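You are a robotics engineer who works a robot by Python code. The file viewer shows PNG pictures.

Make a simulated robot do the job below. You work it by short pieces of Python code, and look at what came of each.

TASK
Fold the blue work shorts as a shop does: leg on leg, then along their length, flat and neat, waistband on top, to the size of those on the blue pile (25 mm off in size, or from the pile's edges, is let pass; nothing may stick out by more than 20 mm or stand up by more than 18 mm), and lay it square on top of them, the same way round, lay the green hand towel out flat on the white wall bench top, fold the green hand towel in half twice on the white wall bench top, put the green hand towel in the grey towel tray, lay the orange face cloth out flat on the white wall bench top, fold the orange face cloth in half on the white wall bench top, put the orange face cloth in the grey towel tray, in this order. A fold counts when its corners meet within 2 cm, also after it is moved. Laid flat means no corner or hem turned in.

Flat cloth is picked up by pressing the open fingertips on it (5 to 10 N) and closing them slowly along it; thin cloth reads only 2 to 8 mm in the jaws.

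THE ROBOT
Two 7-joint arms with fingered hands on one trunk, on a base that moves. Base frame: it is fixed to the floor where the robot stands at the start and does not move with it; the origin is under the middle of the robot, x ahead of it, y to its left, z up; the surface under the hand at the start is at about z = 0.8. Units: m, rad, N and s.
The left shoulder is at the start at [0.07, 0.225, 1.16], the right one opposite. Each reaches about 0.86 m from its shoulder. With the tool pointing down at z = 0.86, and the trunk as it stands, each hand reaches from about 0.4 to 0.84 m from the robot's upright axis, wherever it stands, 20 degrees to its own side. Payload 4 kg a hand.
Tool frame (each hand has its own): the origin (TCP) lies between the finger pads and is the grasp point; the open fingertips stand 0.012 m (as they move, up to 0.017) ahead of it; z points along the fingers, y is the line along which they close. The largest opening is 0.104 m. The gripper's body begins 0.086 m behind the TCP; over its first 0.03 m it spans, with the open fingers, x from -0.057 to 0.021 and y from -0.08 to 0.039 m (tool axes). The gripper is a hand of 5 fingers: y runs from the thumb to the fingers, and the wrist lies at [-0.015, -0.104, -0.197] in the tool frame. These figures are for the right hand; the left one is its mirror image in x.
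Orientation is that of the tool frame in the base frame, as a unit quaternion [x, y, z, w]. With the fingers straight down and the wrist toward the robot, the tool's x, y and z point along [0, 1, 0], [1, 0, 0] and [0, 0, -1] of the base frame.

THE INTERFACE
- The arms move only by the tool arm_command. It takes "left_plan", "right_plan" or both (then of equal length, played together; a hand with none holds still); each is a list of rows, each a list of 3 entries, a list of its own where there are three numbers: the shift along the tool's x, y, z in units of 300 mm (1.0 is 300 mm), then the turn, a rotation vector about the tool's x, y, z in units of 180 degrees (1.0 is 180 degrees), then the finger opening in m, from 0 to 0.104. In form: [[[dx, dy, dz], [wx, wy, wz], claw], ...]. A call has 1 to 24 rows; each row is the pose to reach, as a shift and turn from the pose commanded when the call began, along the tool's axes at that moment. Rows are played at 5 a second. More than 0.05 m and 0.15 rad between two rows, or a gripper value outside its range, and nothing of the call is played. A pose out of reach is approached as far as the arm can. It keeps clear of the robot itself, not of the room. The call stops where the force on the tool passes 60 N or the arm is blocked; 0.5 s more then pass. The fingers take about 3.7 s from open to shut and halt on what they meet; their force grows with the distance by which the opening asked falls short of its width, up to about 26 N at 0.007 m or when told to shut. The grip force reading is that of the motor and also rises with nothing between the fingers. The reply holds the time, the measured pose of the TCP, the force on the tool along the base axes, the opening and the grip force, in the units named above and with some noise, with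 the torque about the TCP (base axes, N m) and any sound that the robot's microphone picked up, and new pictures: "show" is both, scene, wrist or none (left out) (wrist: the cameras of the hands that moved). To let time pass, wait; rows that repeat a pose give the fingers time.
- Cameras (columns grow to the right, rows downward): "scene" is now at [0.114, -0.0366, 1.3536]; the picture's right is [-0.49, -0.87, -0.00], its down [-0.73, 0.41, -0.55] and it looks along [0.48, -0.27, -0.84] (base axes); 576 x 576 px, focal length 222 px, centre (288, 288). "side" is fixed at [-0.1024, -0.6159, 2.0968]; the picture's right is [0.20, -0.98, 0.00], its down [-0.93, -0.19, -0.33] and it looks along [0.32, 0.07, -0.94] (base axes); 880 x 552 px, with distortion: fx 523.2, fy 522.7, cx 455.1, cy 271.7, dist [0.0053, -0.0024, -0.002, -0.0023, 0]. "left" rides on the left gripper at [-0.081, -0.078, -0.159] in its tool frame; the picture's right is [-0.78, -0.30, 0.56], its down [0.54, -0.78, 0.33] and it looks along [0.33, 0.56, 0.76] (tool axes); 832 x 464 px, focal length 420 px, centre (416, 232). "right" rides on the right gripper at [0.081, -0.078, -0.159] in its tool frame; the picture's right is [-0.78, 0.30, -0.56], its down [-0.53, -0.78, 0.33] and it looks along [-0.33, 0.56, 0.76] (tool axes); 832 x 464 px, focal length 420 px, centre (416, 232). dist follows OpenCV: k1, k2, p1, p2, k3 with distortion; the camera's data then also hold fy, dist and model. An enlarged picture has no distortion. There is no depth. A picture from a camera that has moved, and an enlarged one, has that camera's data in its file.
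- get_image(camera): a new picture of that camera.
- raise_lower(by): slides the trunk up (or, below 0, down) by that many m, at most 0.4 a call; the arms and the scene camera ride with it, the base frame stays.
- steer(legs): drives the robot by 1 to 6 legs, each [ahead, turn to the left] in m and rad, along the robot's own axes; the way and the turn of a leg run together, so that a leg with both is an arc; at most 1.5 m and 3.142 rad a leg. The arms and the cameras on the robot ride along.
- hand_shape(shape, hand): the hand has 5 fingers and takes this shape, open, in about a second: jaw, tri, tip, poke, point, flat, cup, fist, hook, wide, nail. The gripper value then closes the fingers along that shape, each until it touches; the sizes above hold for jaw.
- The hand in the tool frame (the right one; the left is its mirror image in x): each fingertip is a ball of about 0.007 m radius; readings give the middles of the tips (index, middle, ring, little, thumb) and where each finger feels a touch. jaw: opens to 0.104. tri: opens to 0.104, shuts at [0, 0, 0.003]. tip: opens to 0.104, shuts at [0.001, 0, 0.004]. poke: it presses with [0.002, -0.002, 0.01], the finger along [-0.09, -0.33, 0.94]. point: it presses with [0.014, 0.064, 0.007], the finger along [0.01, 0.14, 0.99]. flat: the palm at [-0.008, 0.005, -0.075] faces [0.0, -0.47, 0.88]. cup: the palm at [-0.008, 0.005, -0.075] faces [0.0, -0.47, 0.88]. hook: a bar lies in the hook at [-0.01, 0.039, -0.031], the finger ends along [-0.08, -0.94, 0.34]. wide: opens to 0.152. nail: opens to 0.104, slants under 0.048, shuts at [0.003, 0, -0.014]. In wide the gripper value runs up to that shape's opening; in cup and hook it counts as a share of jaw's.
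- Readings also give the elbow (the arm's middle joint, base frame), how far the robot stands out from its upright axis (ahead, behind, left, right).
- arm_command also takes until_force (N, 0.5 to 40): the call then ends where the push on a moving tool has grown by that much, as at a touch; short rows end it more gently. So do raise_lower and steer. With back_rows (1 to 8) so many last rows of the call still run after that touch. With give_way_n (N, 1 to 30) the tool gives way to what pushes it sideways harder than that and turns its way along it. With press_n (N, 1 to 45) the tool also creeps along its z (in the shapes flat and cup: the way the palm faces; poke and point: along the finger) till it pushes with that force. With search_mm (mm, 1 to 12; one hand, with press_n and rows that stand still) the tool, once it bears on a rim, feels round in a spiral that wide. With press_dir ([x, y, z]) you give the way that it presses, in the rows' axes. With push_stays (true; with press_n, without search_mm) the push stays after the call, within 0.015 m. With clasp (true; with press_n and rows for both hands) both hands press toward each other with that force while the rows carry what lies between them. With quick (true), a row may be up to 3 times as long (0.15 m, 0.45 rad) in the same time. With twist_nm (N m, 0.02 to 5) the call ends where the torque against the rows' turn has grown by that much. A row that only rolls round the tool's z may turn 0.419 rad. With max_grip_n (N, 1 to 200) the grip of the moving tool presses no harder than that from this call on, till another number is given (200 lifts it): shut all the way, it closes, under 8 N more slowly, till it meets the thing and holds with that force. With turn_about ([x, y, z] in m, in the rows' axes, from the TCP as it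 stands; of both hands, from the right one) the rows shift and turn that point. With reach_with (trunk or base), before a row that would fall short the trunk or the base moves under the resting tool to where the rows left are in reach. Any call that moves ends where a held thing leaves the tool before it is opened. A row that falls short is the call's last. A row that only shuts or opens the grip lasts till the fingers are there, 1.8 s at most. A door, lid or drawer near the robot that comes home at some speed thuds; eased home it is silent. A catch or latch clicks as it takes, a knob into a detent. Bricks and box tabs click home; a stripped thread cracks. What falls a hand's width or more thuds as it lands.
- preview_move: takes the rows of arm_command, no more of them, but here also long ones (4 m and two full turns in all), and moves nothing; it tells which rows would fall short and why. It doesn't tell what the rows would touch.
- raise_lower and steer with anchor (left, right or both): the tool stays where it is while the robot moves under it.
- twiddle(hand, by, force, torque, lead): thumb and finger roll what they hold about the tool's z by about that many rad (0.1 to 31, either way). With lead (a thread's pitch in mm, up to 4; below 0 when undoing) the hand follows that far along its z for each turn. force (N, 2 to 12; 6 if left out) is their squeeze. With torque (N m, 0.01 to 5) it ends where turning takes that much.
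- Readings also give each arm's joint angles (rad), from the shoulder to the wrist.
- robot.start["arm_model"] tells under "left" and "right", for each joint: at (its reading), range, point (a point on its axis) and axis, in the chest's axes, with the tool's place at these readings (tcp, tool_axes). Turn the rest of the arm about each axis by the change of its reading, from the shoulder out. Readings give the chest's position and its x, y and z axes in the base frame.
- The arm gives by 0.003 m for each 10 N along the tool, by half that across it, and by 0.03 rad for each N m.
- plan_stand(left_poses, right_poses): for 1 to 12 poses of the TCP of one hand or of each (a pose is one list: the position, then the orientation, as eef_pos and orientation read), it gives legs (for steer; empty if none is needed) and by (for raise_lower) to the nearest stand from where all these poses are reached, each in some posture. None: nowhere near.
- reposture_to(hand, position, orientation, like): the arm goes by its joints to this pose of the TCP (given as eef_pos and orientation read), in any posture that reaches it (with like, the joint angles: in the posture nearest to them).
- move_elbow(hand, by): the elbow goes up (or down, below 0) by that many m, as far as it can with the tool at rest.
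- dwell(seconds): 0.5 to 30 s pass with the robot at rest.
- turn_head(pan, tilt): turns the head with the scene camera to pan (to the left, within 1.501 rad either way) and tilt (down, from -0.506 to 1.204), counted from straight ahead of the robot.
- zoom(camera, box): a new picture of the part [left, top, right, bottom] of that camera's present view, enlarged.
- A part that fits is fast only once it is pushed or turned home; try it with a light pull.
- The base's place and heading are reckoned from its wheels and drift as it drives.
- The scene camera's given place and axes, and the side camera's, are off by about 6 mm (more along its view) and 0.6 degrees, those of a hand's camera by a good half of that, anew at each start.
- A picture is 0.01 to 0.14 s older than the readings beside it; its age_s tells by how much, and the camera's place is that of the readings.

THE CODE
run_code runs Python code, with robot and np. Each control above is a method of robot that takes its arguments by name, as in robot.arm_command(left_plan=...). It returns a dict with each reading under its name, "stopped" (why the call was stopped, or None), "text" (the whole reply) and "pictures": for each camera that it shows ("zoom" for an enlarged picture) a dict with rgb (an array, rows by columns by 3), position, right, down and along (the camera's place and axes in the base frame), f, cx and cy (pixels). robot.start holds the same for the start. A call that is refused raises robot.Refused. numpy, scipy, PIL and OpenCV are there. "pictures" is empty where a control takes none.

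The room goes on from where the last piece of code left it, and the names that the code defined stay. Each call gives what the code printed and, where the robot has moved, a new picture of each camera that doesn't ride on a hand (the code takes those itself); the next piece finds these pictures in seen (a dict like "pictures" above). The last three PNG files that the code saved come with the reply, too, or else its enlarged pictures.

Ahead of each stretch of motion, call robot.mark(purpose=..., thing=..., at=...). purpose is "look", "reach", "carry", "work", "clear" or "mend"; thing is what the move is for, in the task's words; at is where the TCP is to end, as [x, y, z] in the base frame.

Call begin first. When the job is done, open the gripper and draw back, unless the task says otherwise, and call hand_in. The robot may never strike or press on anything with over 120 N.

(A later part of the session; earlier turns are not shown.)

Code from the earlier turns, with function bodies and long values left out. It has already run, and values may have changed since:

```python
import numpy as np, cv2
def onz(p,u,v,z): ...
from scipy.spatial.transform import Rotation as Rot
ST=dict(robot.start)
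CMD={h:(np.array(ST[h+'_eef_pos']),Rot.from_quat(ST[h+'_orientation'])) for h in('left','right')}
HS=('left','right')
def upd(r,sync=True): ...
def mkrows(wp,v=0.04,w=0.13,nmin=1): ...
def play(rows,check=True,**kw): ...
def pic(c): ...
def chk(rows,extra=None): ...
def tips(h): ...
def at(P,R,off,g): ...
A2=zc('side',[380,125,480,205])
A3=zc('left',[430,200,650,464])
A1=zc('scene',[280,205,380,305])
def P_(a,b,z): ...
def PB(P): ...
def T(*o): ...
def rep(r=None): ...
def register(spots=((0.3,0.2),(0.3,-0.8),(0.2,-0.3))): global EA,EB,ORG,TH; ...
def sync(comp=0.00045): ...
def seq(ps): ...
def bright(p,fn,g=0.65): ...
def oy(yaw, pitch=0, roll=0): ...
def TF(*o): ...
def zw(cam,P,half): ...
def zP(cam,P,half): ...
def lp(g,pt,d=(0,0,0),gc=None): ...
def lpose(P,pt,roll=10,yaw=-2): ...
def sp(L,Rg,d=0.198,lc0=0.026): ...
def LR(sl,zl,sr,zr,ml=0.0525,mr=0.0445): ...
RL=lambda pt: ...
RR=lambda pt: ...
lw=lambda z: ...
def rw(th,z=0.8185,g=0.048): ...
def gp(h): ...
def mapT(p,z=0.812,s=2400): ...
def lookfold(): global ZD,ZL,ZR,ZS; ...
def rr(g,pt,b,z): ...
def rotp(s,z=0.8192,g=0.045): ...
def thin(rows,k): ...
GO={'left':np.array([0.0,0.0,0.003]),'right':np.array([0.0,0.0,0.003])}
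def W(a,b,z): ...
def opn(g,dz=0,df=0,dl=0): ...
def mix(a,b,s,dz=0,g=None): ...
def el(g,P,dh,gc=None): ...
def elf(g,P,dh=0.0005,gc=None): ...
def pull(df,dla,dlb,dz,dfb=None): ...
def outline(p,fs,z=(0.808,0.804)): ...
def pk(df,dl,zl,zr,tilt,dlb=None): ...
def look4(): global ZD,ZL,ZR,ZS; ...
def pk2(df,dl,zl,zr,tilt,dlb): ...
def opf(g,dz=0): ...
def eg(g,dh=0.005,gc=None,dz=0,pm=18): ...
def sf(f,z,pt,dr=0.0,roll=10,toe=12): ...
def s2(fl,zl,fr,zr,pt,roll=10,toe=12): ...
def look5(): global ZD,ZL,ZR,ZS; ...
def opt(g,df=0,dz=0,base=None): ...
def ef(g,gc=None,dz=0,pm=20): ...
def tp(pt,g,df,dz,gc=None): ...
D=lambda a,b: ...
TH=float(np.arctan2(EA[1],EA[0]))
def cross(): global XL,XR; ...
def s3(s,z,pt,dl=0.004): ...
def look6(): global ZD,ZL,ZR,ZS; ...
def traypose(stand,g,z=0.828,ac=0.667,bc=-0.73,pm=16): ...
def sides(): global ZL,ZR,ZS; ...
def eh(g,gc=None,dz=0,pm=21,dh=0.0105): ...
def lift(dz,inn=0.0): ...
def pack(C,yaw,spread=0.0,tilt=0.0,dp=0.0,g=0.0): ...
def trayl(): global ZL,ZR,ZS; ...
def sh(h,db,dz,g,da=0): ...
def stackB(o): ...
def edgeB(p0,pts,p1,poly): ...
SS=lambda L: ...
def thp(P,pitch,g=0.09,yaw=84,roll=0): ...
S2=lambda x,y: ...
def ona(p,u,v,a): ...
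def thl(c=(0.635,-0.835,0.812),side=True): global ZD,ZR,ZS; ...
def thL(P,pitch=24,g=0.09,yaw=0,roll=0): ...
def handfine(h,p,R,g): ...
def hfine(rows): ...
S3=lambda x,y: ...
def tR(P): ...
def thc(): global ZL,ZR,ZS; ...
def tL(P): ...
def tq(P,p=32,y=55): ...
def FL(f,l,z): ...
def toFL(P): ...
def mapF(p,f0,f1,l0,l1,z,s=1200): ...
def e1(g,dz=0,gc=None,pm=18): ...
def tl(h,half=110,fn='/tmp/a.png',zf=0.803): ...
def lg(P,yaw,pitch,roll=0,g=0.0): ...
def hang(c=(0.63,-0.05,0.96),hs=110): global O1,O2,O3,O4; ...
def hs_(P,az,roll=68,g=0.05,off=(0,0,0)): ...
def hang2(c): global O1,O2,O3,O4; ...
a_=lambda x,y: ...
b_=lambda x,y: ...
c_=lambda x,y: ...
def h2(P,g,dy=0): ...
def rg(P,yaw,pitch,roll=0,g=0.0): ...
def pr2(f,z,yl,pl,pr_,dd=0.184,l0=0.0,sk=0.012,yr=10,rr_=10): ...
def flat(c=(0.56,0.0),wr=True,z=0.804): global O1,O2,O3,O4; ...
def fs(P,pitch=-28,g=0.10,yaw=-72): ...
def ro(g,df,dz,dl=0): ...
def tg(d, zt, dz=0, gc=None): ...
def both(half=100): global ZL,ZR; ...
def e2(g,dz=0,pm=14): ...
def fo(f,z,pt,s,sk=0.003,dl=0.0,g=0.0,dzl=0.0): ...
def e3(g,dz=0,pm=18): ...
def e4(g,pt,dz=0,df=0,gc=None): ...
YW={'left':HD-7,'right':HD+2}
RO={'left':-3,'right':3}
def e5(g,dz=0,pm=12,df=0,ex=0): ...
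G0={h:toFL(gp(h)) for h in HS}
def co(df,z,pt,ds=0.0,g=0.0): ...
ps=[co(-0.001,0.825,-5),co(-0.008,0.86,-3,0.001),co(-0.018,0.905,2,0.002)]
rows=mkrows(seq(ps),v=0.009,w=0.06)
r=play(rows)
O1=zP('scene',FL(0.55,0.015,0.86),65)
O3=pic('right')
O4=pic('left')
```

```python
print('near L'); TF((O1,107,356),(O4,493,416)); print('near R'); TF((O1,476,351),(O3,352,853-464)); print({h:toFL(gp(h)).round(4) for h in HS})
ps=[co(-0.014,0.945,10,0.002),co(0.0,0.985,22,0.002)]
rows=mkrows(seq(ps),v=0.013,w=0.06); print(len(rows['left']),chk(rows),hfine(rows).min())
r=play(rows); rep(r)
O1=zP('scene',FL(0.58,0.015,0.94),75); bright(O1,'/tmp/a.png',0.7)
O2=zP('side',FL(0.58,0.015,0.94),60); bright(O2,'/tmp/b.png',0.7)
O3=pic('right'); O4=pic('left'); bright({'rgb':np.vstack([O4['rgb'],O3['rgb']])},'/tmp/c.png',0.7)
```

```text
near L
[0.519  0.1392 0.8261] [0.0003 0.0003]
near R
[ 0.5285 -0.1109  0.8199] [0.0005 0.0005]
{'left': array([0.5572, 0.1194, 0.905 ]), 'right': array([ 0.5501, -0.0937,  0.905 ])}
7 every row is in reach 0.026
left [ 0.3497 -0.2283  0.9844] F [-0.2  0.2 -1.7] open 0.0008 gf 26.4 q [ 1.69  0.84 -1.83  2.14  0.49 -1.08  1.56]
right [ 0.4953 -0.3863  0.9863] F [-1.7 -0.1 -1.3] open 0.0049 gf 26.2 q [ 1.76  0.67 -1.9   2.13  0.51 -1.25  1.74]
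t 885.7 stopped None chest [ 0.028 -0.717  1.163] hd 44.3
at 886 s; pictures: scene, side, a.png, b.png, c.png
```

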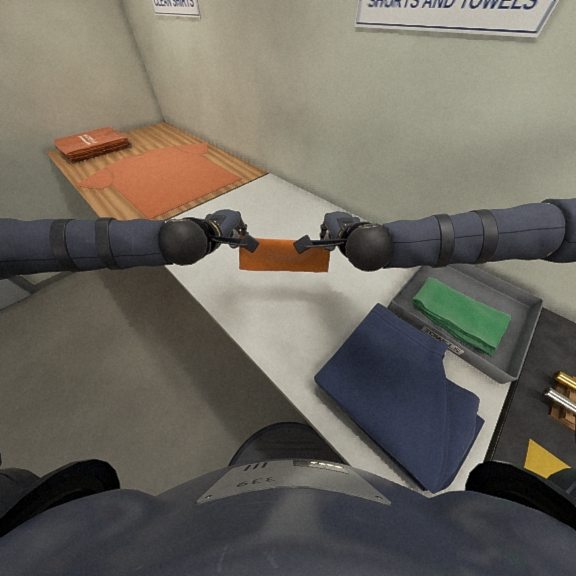

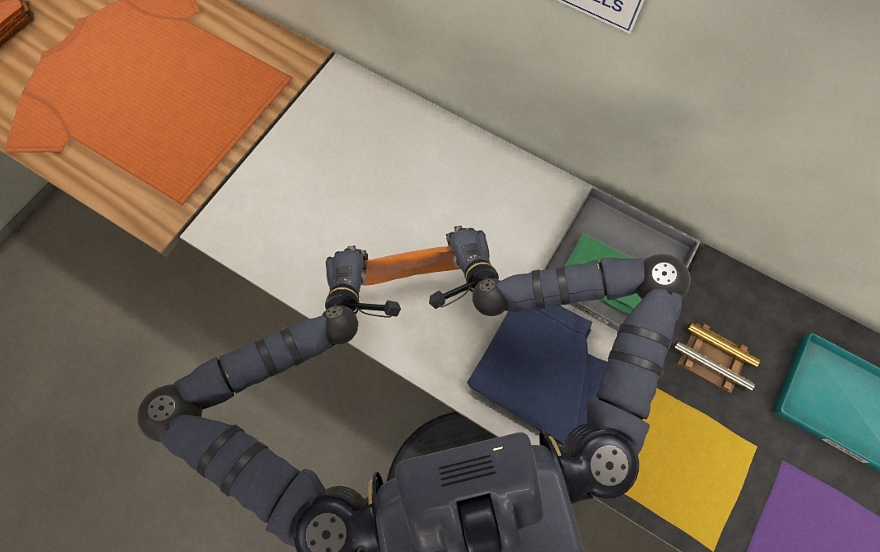

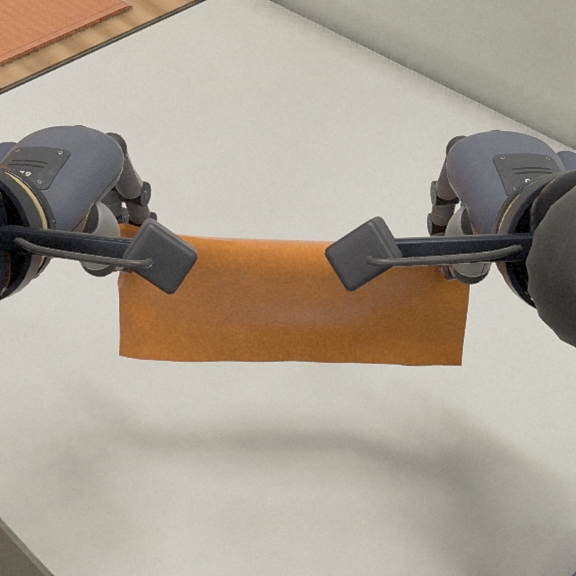

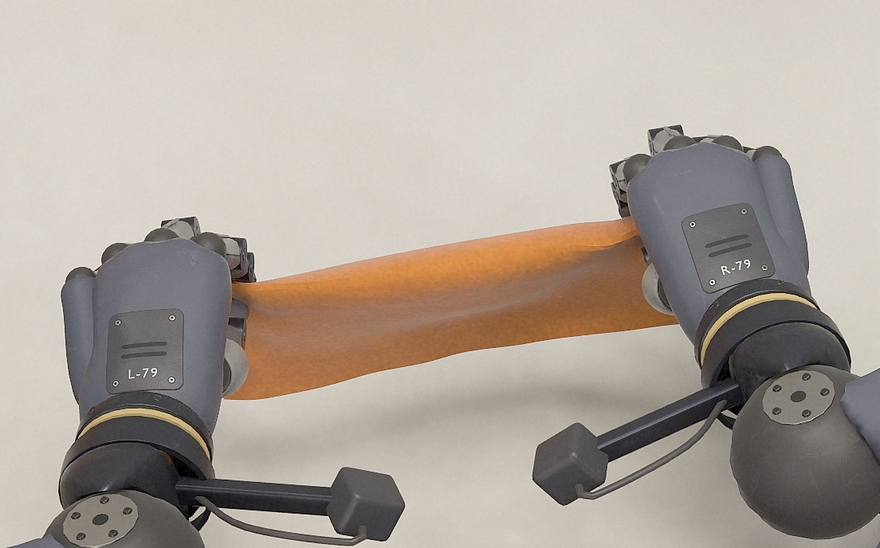

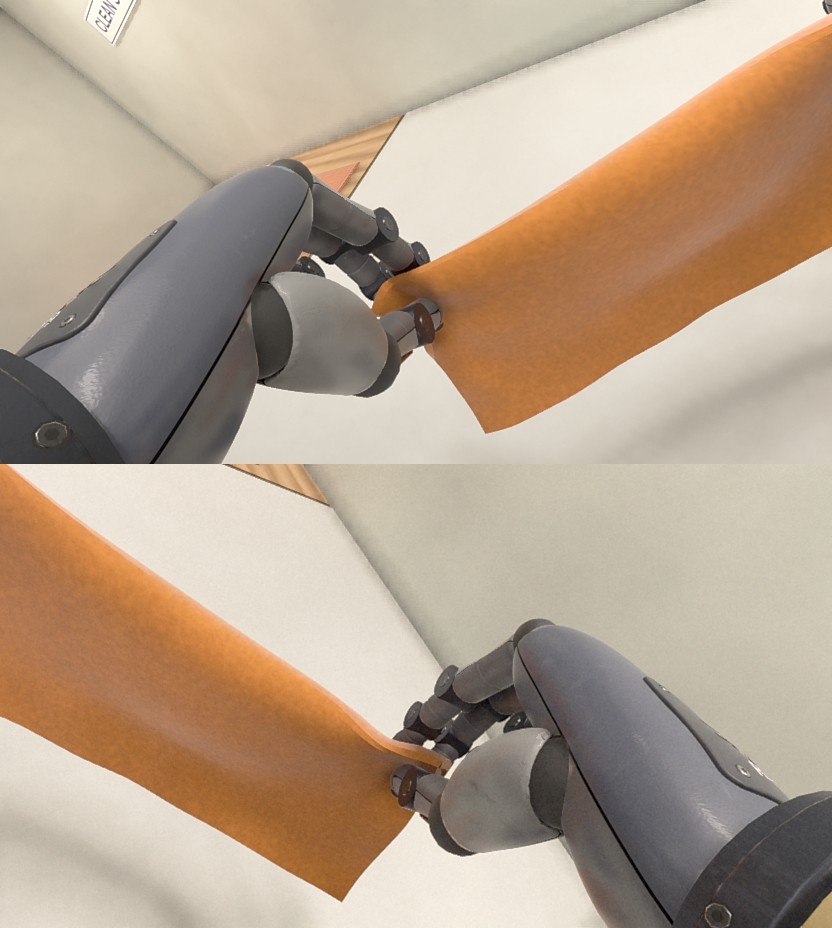

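```python
print('near L'); TF((O1,120,355),(O4,486,433)); print('near R'); TF((O1,462,365),(O3,342,901-464)); print({h:toFL(gp(h)).round(4) for h in HS})
print(PB(gp('left')).round(3),PB(gp('right')).round(3))
Zt=zP('side',P_(0.73,-0.735,0.84),80); 
Zs=zP('scene',P_(0.73,-0.735,0.84),80); bright(Zs,'/tmp/a.png',0.7)
a=zw('left',FL(0.57,0.13,0.94),60); b=zw('right',FL(0.56,-0.10,0.94),60); bright({'rgb':np.vstack([a['rgb'],b['rgb']])},'/tmp/b.png',0.6)
print(ST['robot x, y, heading'],PB(np.r_[ST['robot x, y, heading'][:2],0]),np.degrees(ST['robot x, y, heading'][2]-TH))
```

```text
near L
[0.5597 0.1421 0.8958] [0.0008 0.0008]
near R
[ 0.5453 -0.1099  0.9013] [0.0006 0.0006]
{'left': array([0.5752, 0.1194, 0.985 ]), 'right': array([ 0.5681, -0.0937,  0.985 ])}
[ 0.354 -0.228  0.985] [ 0.498 -0.385  0.985]
[-0.2229, -0.6754, 0.406] [ 0.02596846 -0.71417557  0.        ] 44.31560625512095
at 886 s; pictures: a.png, b.png
```

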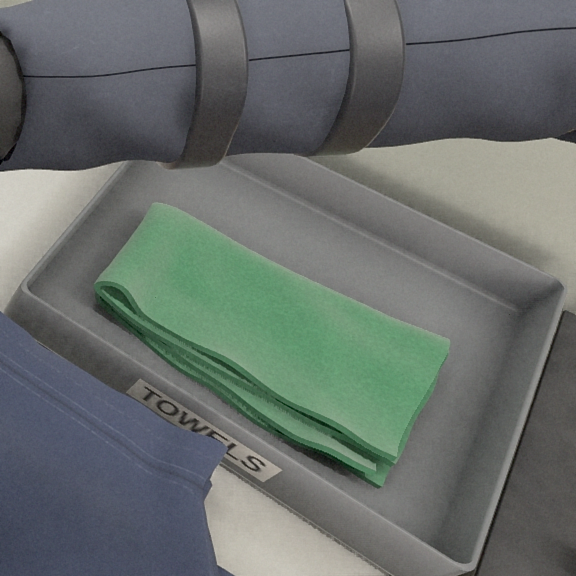

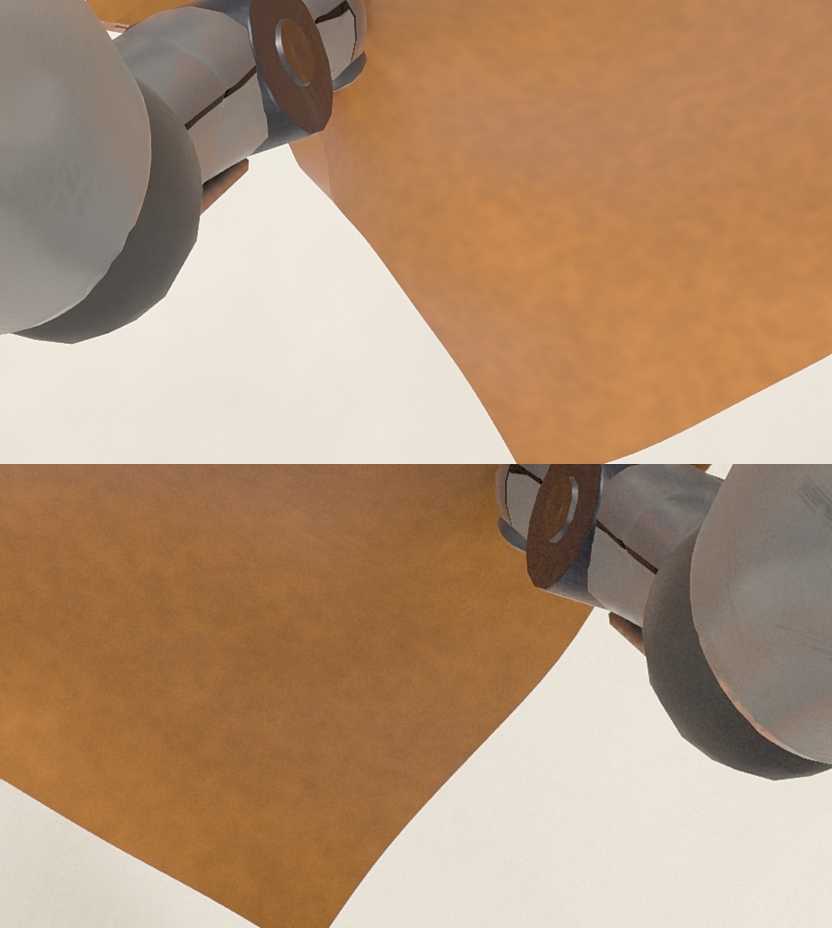

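```python
robot.mark(purpose='carry',thing='folded orange face cloth',at=list(map(float,P_(0.79,-0.843,0.86))))
r=robot.steer(legs=[[0.0,-np.radians(44.3)]]); upd(r); rep(r)
register(spots=((0.3,-0.3),(0.3,-0.85),(0.5,-0.9)))
print(PB(np.r_[ST['robot x, y, heading'][:2],0]),np.degrees(ST['robot x, y, heading'][2]-TH),{h:PB(gp(h)).round(4) for h in HS})
```

```text
left [ 0.6009 -0.5993  0.9852] F [ 0.1 -1.9  0.6] open 0.0 gf 26.3 q [ 1.69  0.84 -1.83  2.14  0.5  -1.08  1.56]
right [ 0.5926 -0.8136  0.9865] F [-0.7  2.  -0.3] open 0.0042 gf 26.4 q [ 1.76  0.67 -1.9   2.14  0.5  -1.26  1.75]
t 889.4 stopped None chest [ 0.028 -0.717  1.163] hd -0.7
reg [ 0.0022  0.0029 -0.0029] {'F': 58, 'L': 0, 'R': 63} 0.0001
[ 0.02978096 -0.71852918  0.        ] -0.5531163996775659 {'left': array([ 0.6042, -0.6027,  0.9844]), 'right': array([ 0.5956, -0.8157,  0.9847])}
at 890 s; pictures: scene, side, 2950_zoom.png, 2952_zoom.png, 2954_zoom.png
```

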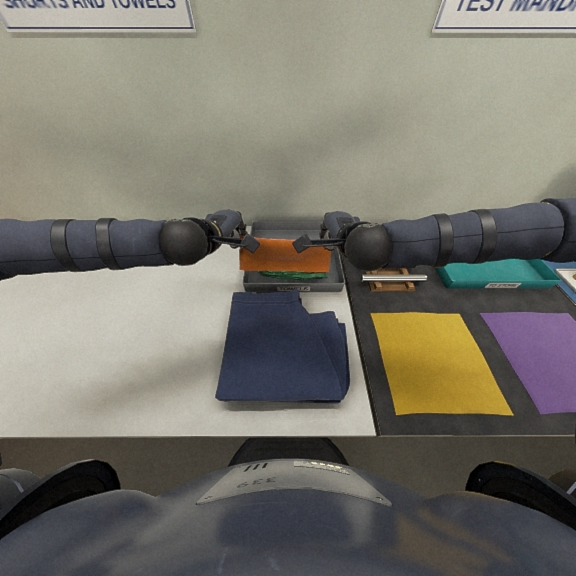

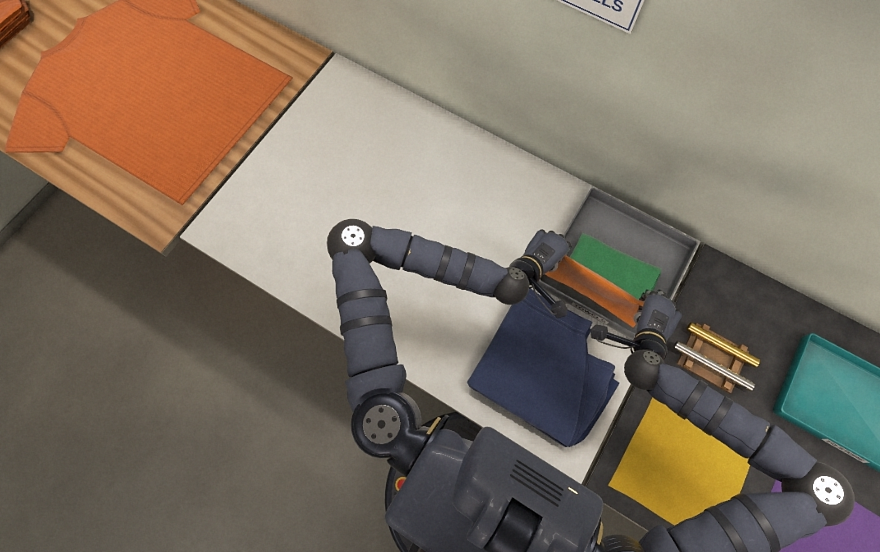

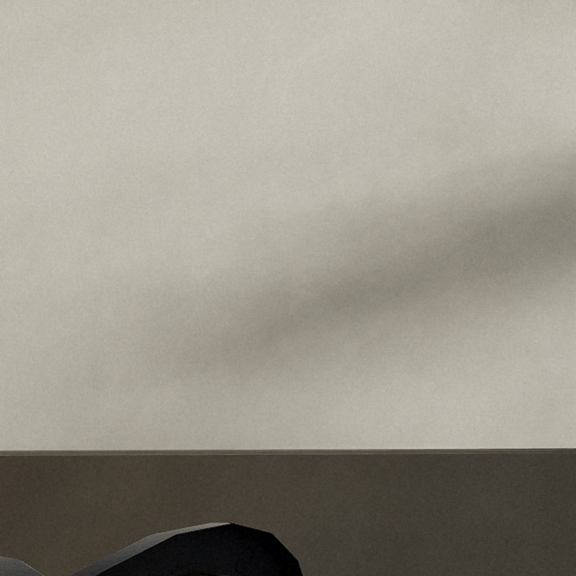

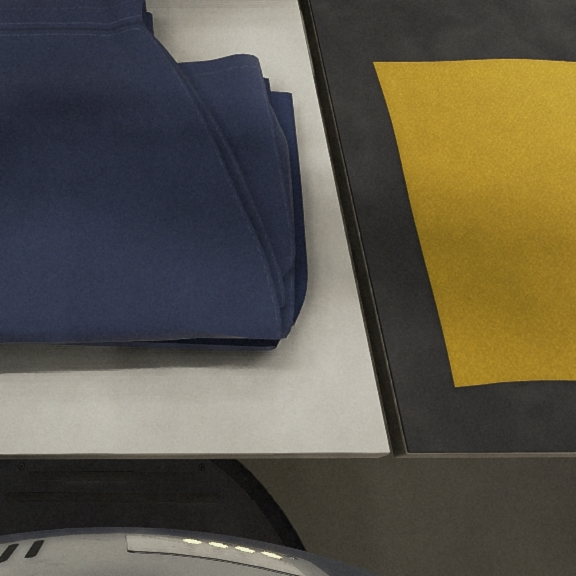

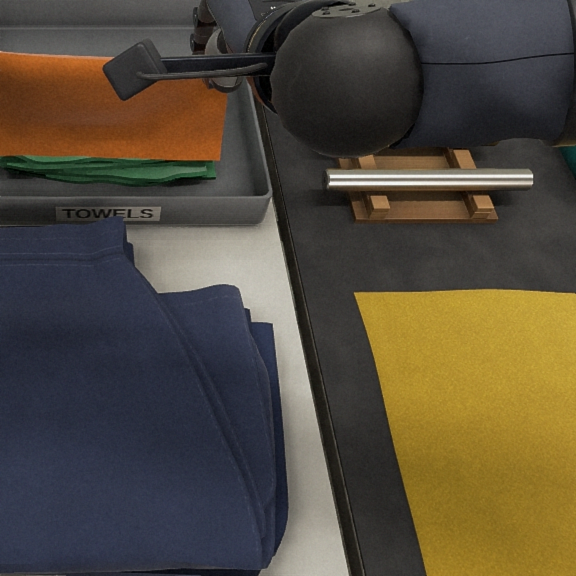

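```python
HD=0.0; BO=(0.0,0.0)
print(FL(0.7,-0.7,0.8)-P_(0.7,-0.7,0.8))
def cb(a,z,pt,db=0.0,ds=0.0,g=0.0,sk=0.0):
    return {'left':at(P_(a+sk,-0.738+0.1065+db+ds,z),oy(-5,pt,-3),GO['left'],g),'right':at(P_(a-sk,-0.738-0.1065+db-ds,z),oy(4,pt,3),GO['right'],g)}
ps=[cb(0.68,0.975,12,0.006),cb(0.716,0.942,2)]
rows=mkrows(seq(ps),v=0.014,w=0.06); ex=seq([cb(0.72,0.915,0),cb(0.75,0.885,-2),cb(0.785,0.858,-4)])
print(len(rows['left']),chk(rows,ex),hfine(rows).min(),hfine(ex))
r=play(rows); rep(r)
O1=zP('scene',P_(0.70,-0.738,0.88),56); bright(O1,'/tmp/a.png',0.7)
O2=zP('side',P_(0.72,-0.738,0.88),70); bright(O2,'/tmp/b.png',0.7)
O3=pic('right'); O4=pic('left'); bright({'rgb':np.vstack([O4['rgb'],O3['rgb']])},'/tmp/c.png',0.7)
```

```text
[-5.55111512e-17  0.00000000e+00  0.00000000e+00]
11 every row is in reach 0.025 [0.024 0.023 0.022]
left [ 0.712  -0.6297  0.9444] F [-0.8  0.7  0. ] open 0.0 gf 25.8 q [ 1.68  0.47 -1.82  1.41  1.13 -0.94  1.09]
right [ 0.7138 -0.8438  0.945 ] F [-0.9  1.5  1. ] open 0.0042 gf 26.1 q [ 1.74  0.5  -1.91  1.4   1.19 -0.88  1.06]
t 892.5 stopped None chest [ 0.027 -0.72   1.163] hd -0.6
at 893 s; pictures: scene, side, a.png, b.png, c.png
```

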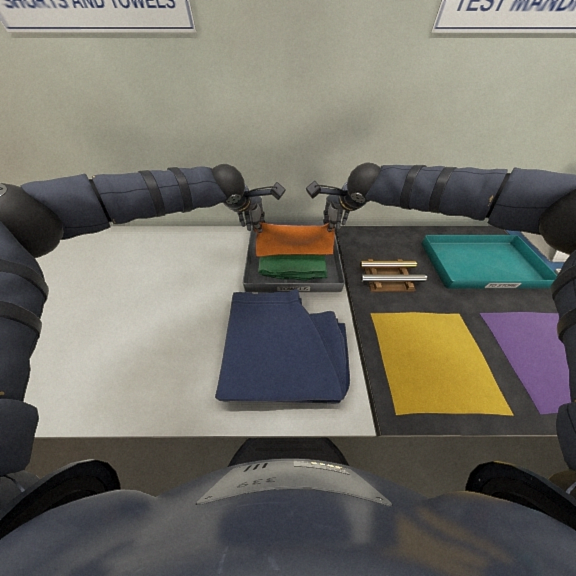

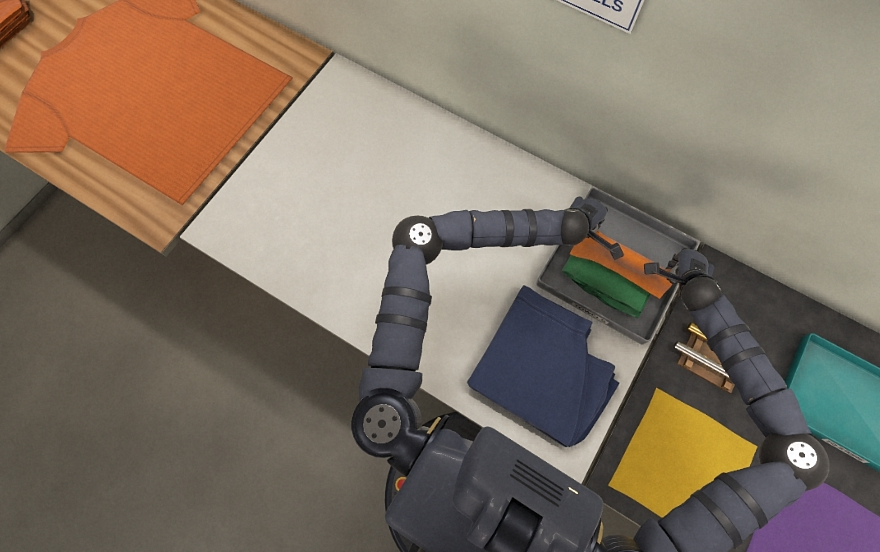

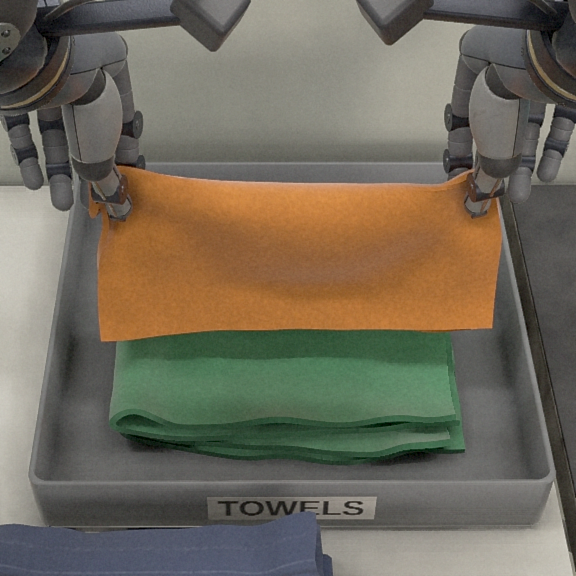

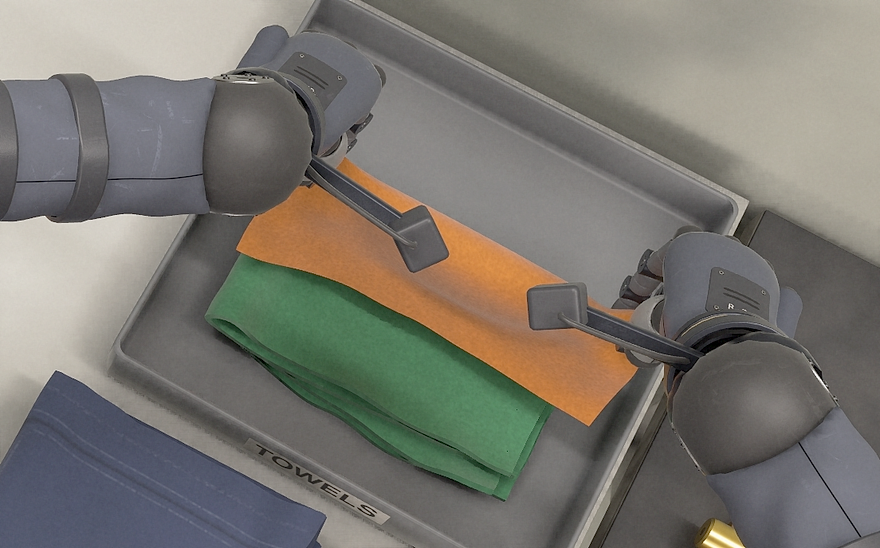

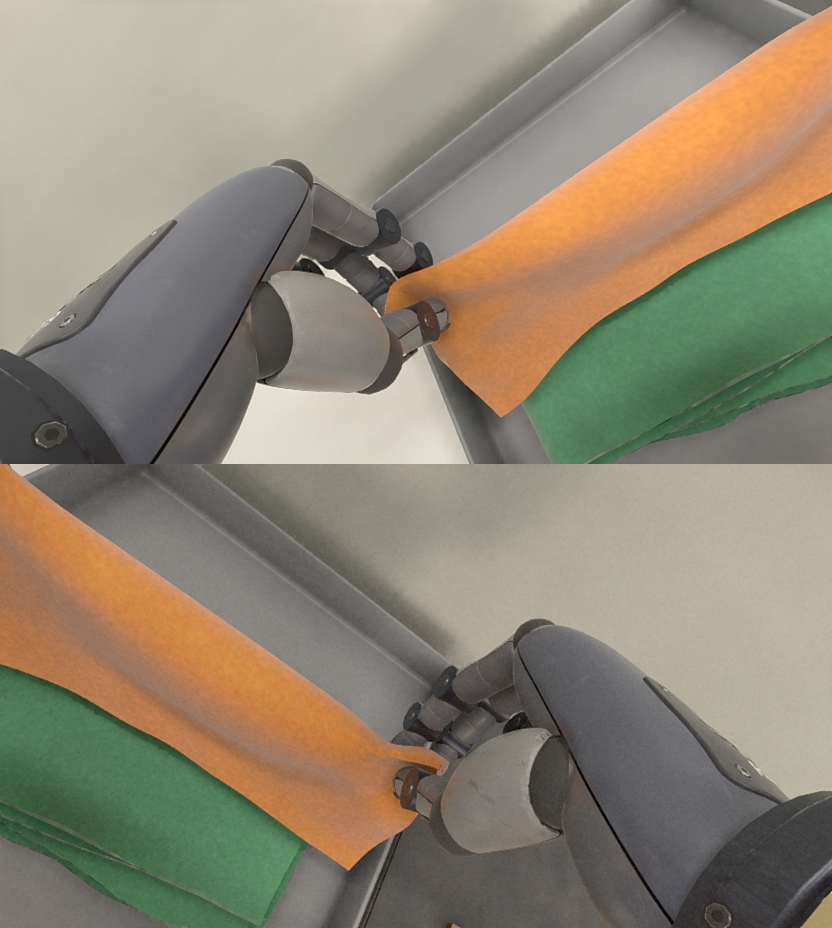

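```python
print('cloth L'); T((O1,102,341),(O4,501,417),(O2,237,249)); print('cloth R'); T((O1,492,327),(O3,349,870-464),(O2,588,426))
print('towel top near right'); T((O1,456,417),(O2,513,472),(O3,263,925-464))
for z in (0.83,0.84): print(z,'towel right edge',PB(onz(O3,305,846-464,z)).round(3),PB(onz(O1,450,333,z)).round(3),'left',PB(onz(O4,523,402,z)).round(3),PB(onz(O1,118,343,z)).round(3))
print('rim',[PB(onz(O1,u,v,0.855)).round(3).tolist() for u,v in ((32,470),(552,470),(70,205),(513,230),(300,163))])
print({h:PB(gp(h)).round(4) for h in HS}); print({h:np.array([PB(x) for x in tips(h)]).round(3).tolist() for h in HS})
```

```text
cloth L
[ 0.6738 -0.6189  0.8651] [0.001  0.001  0.0006]
cloth R
[ 0.6835 -0.863   0.8652] [0.0002 0.0005 0.0007]
towel top near right
[ 0.6462 -0.8425  0.8245] [0.0012 0.0016 0.0014]
0.83 towel right edge [ 0.692 -0.843  0.83 ] [ 0.715 -0.845  0.83 ] left [ 0.682 -0.623  0.83 ] [ 0.707 -0.624  0.83 ]
0.84 towel right edge [ 0.69 -0.84  0.84] [ 0.705 -0.842  0.84 ] left [ 0.68  -0.626  0.84 ] [ 0.697 -0.625  0.84 ]
rim [[0.578, -0.586, 0.855], [0.576, -0.885, 0.855], [0.821, -0.584, 0.855], [0.791, -0.893, 0.855], [0.868, -0.748, 0.855]]
{'left': array([ 0.716 , -0.6315,  0.942 ]), 'right': array([ 0.716 , -0.8445,  0.942 ])}
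{'left': [[0.724, -0.641, 0.939], [0.718, -0.62, 0.94], [0.715, -0.603, 0.943], [0.718, -0.586, 0.954], [0.709, -0.637, 0.944]], 'right': [[0.725, -0.835, 0.942], [0.725, -0.855, 0.941], [0.72, -0.871, 0.943], [0.723, -0.886, 0.955], [0.71, -0.845, 0.943]]}
at 893 s; pictures: none, as the robot has not moved
```

```python
ps=[cb(0.721,0.925,0,0.004),cb(0.736,0.908,-1,0.004),cb(0.757,0.889,-2,0.004)]
rows=mkrows(seq(ps),v=0.006,w=0.06); print(len(rows['left']),hfine(rows).min())
r=play(rows); rep(r)
def look_tray(c=(0.72,-0.738,0.86)):
    global O1,O2,O3,O4
    O1=zP('scene',P_(*c),50); bright(O1,'/tmp/a.png',0.7)
    O2=zP('side',P_(*c),66); bright(O2,'/tmp/b.png',0.7)
    O3=pic('right'); O4=pic('left'); bright({'rgb':np.vstack([O4['rgb'],O3['rgb']])},'/tmp/c.png',0.7)
look_tray()
```

```text
12 0.023
left [ 0.7537 -0.6253  0.8916] F [ 0.2 -1.1  0.5] open 0.0 gf 26.1 q [ 1.55  0.34 -1.79  1.06  1.25 -0.87  0.84]
right [ 0.7551 -0.8396  0.8919] F [-2.   0.6  0.4] open 0.0042 gf 25.7 q [ 1.59  0.35 -1.87  1.05  1.33 -0.83  0.82]
t 896.3 stopped None chest [ 0.028 -0.72   1.163] hd -0.6
at 896 s; pictures: scene, side, a.png, b.png, c.png
```

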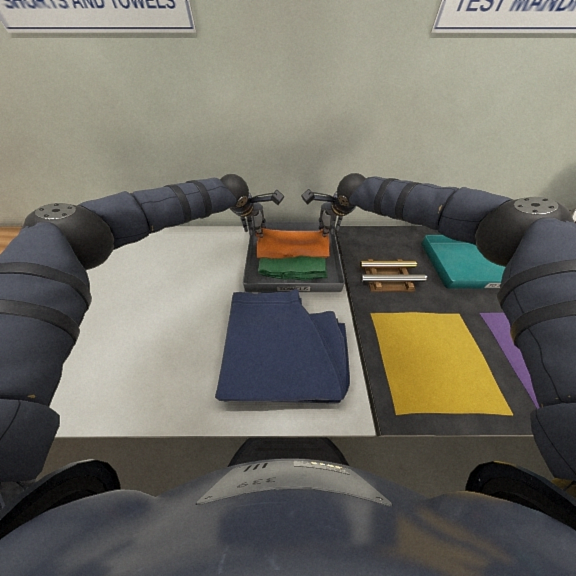

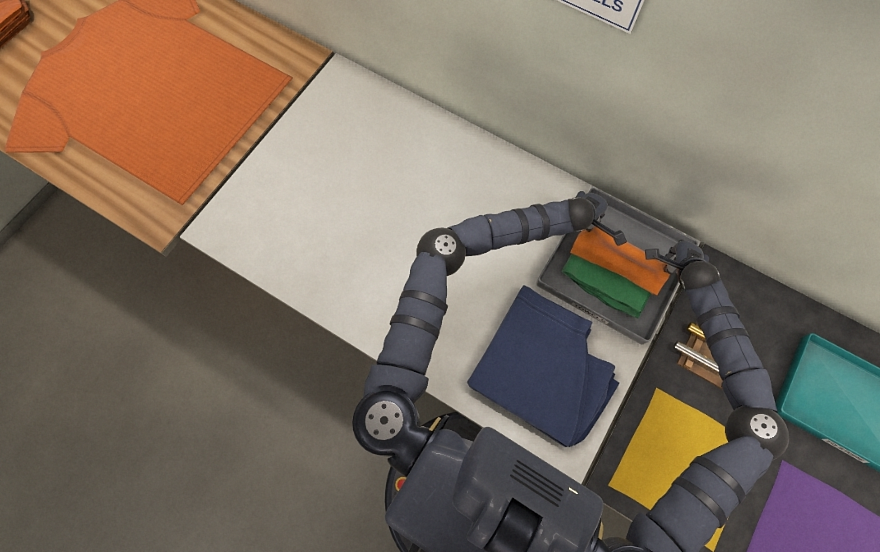

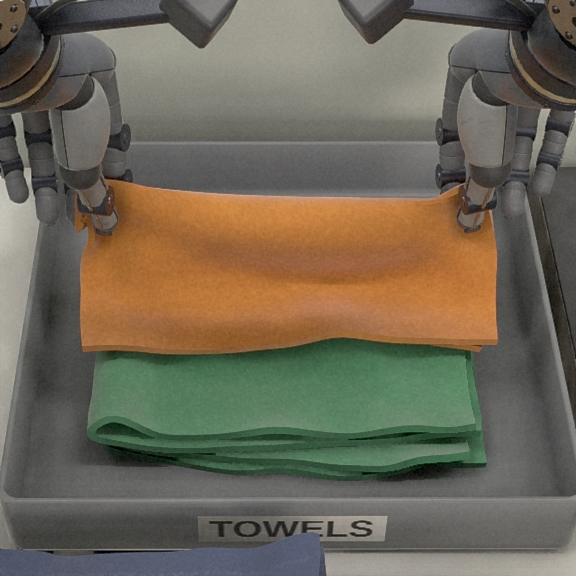

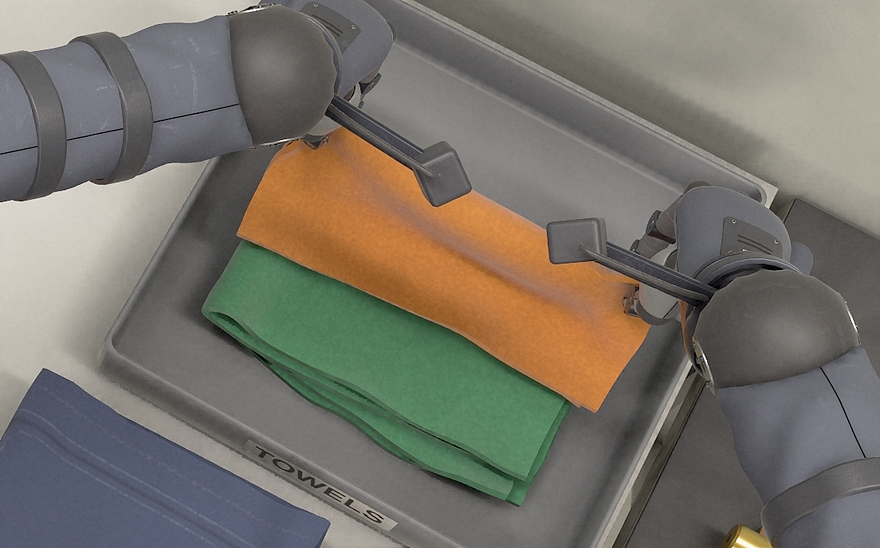

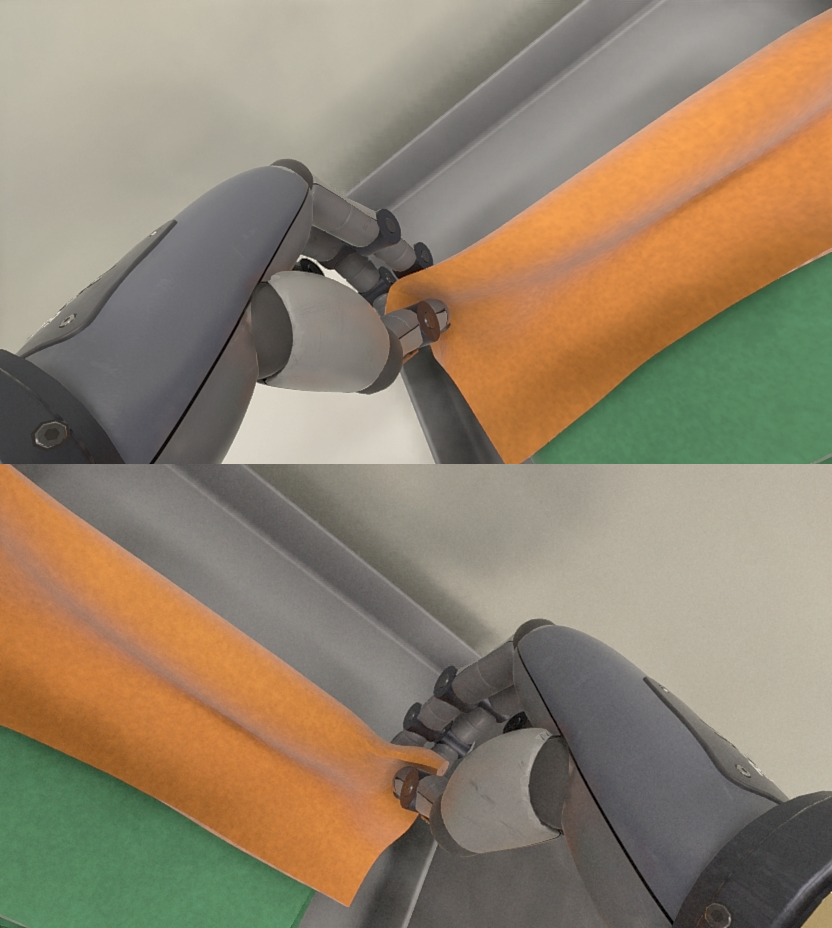

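```python
def corners(aL=0.69,aR=0.69):
    global A1,A2,A3,A4
    A1=zP('scene',P_(aL,-0.655,0.84),24); A2=zP('scene',P_(aR,-0.82,0.84),24)
    bright({'rgb':np.hstack([A1['rgb'],A2['rgb']])},'/tmp/a.png',0.6)
    A3=zP('side',P_(0.71,-0.738,0.84),46); bright(A3,'/tmp/b.png',0.6)
corners()
print('cloth L'); T((O1,82,348),(O2,237,235)); print('cloth R'); T((O1,497,342),(O3,349,905-464),(O2,597,411))
```

```text
cloth L
[ 0.6849 -0.6184  0.8487] [0.0002 0.0002]
cloth R
[ 0.7016 -0.8589  0.8363] [0.0006 0.0005 0.0005]
at 896 s; pictures: a.png, b.png
```

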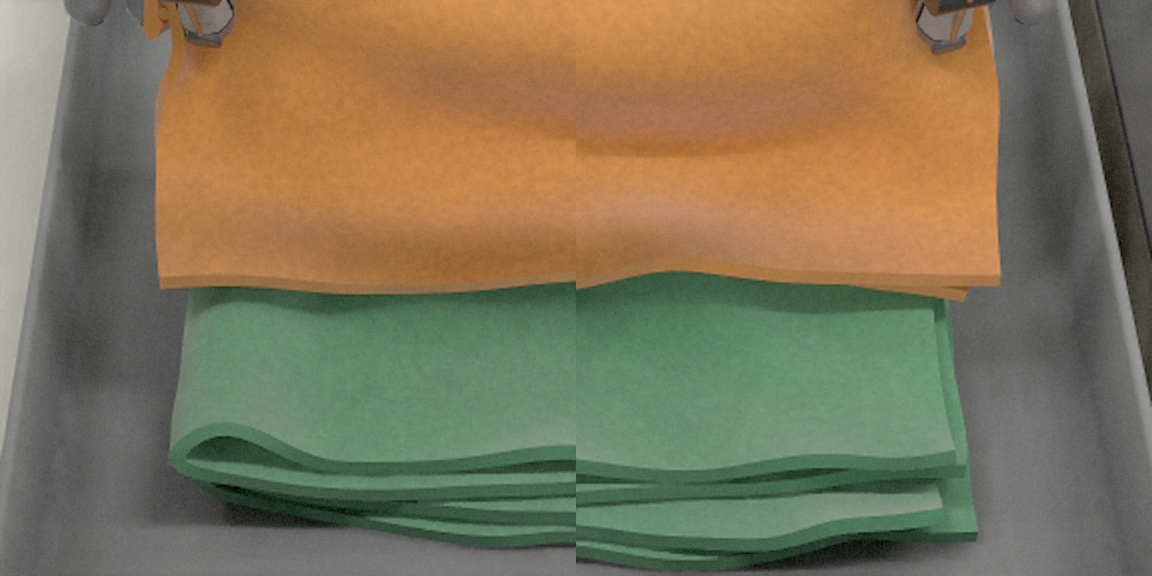

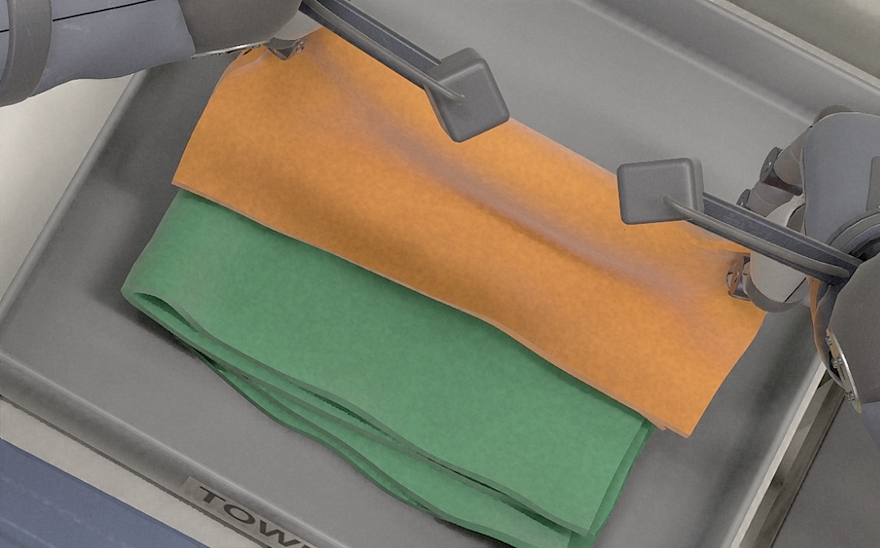

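```python
ps=[cb(0.770,0.873,-3,0.004),cb(0.776,0.861,-4,0.004)]
rows=mkrows(seq(ps),v=0.005,w=0.06); print(len(rows['left']),hfine(rows).min())
r=play(rows); rep(r); look_tray(); corners(); print({h:np.array([PB(x) for x in tips(h)]).round(3).tolist() for h in HS})
```

```text
7 0.022
left [ 0.7724 -0.6254  0.8631] F [0.4 0.3 1.1] open 0.0 gf 26.0 q [ 1.48  0.25 -1.75  0.84  1.32 -0.85  0.69]
right [ 0.7742 -0.8396  0.8639] F [-0.8 -0.2  1.8] open 0.0042 gf 25.7 q [ 1.51  0.26 -1.82  0.82  1.41 -0.82  0.65]
t 898.3 stopped None chest [ 0.028 -0.719  1.163] hd -0.6
{'left': [[0.784, -0.637, 0.857], [0.778, -0.615, 0.858], [0.775, -0.599, 0.861], [0.779, -0.582, 0.872], [0.769, -0.633, 0.863]], 'right': [[0.785, -0.831, 0.859], [0.785, -0.851, 0.858], [0.78, -0.867, 0.862], [0.784, -0.882, 0.873], [0.77, -0.841, 0.863]]}
at 899 s; pictures: scene, side, c.png, a.png, b.png
```

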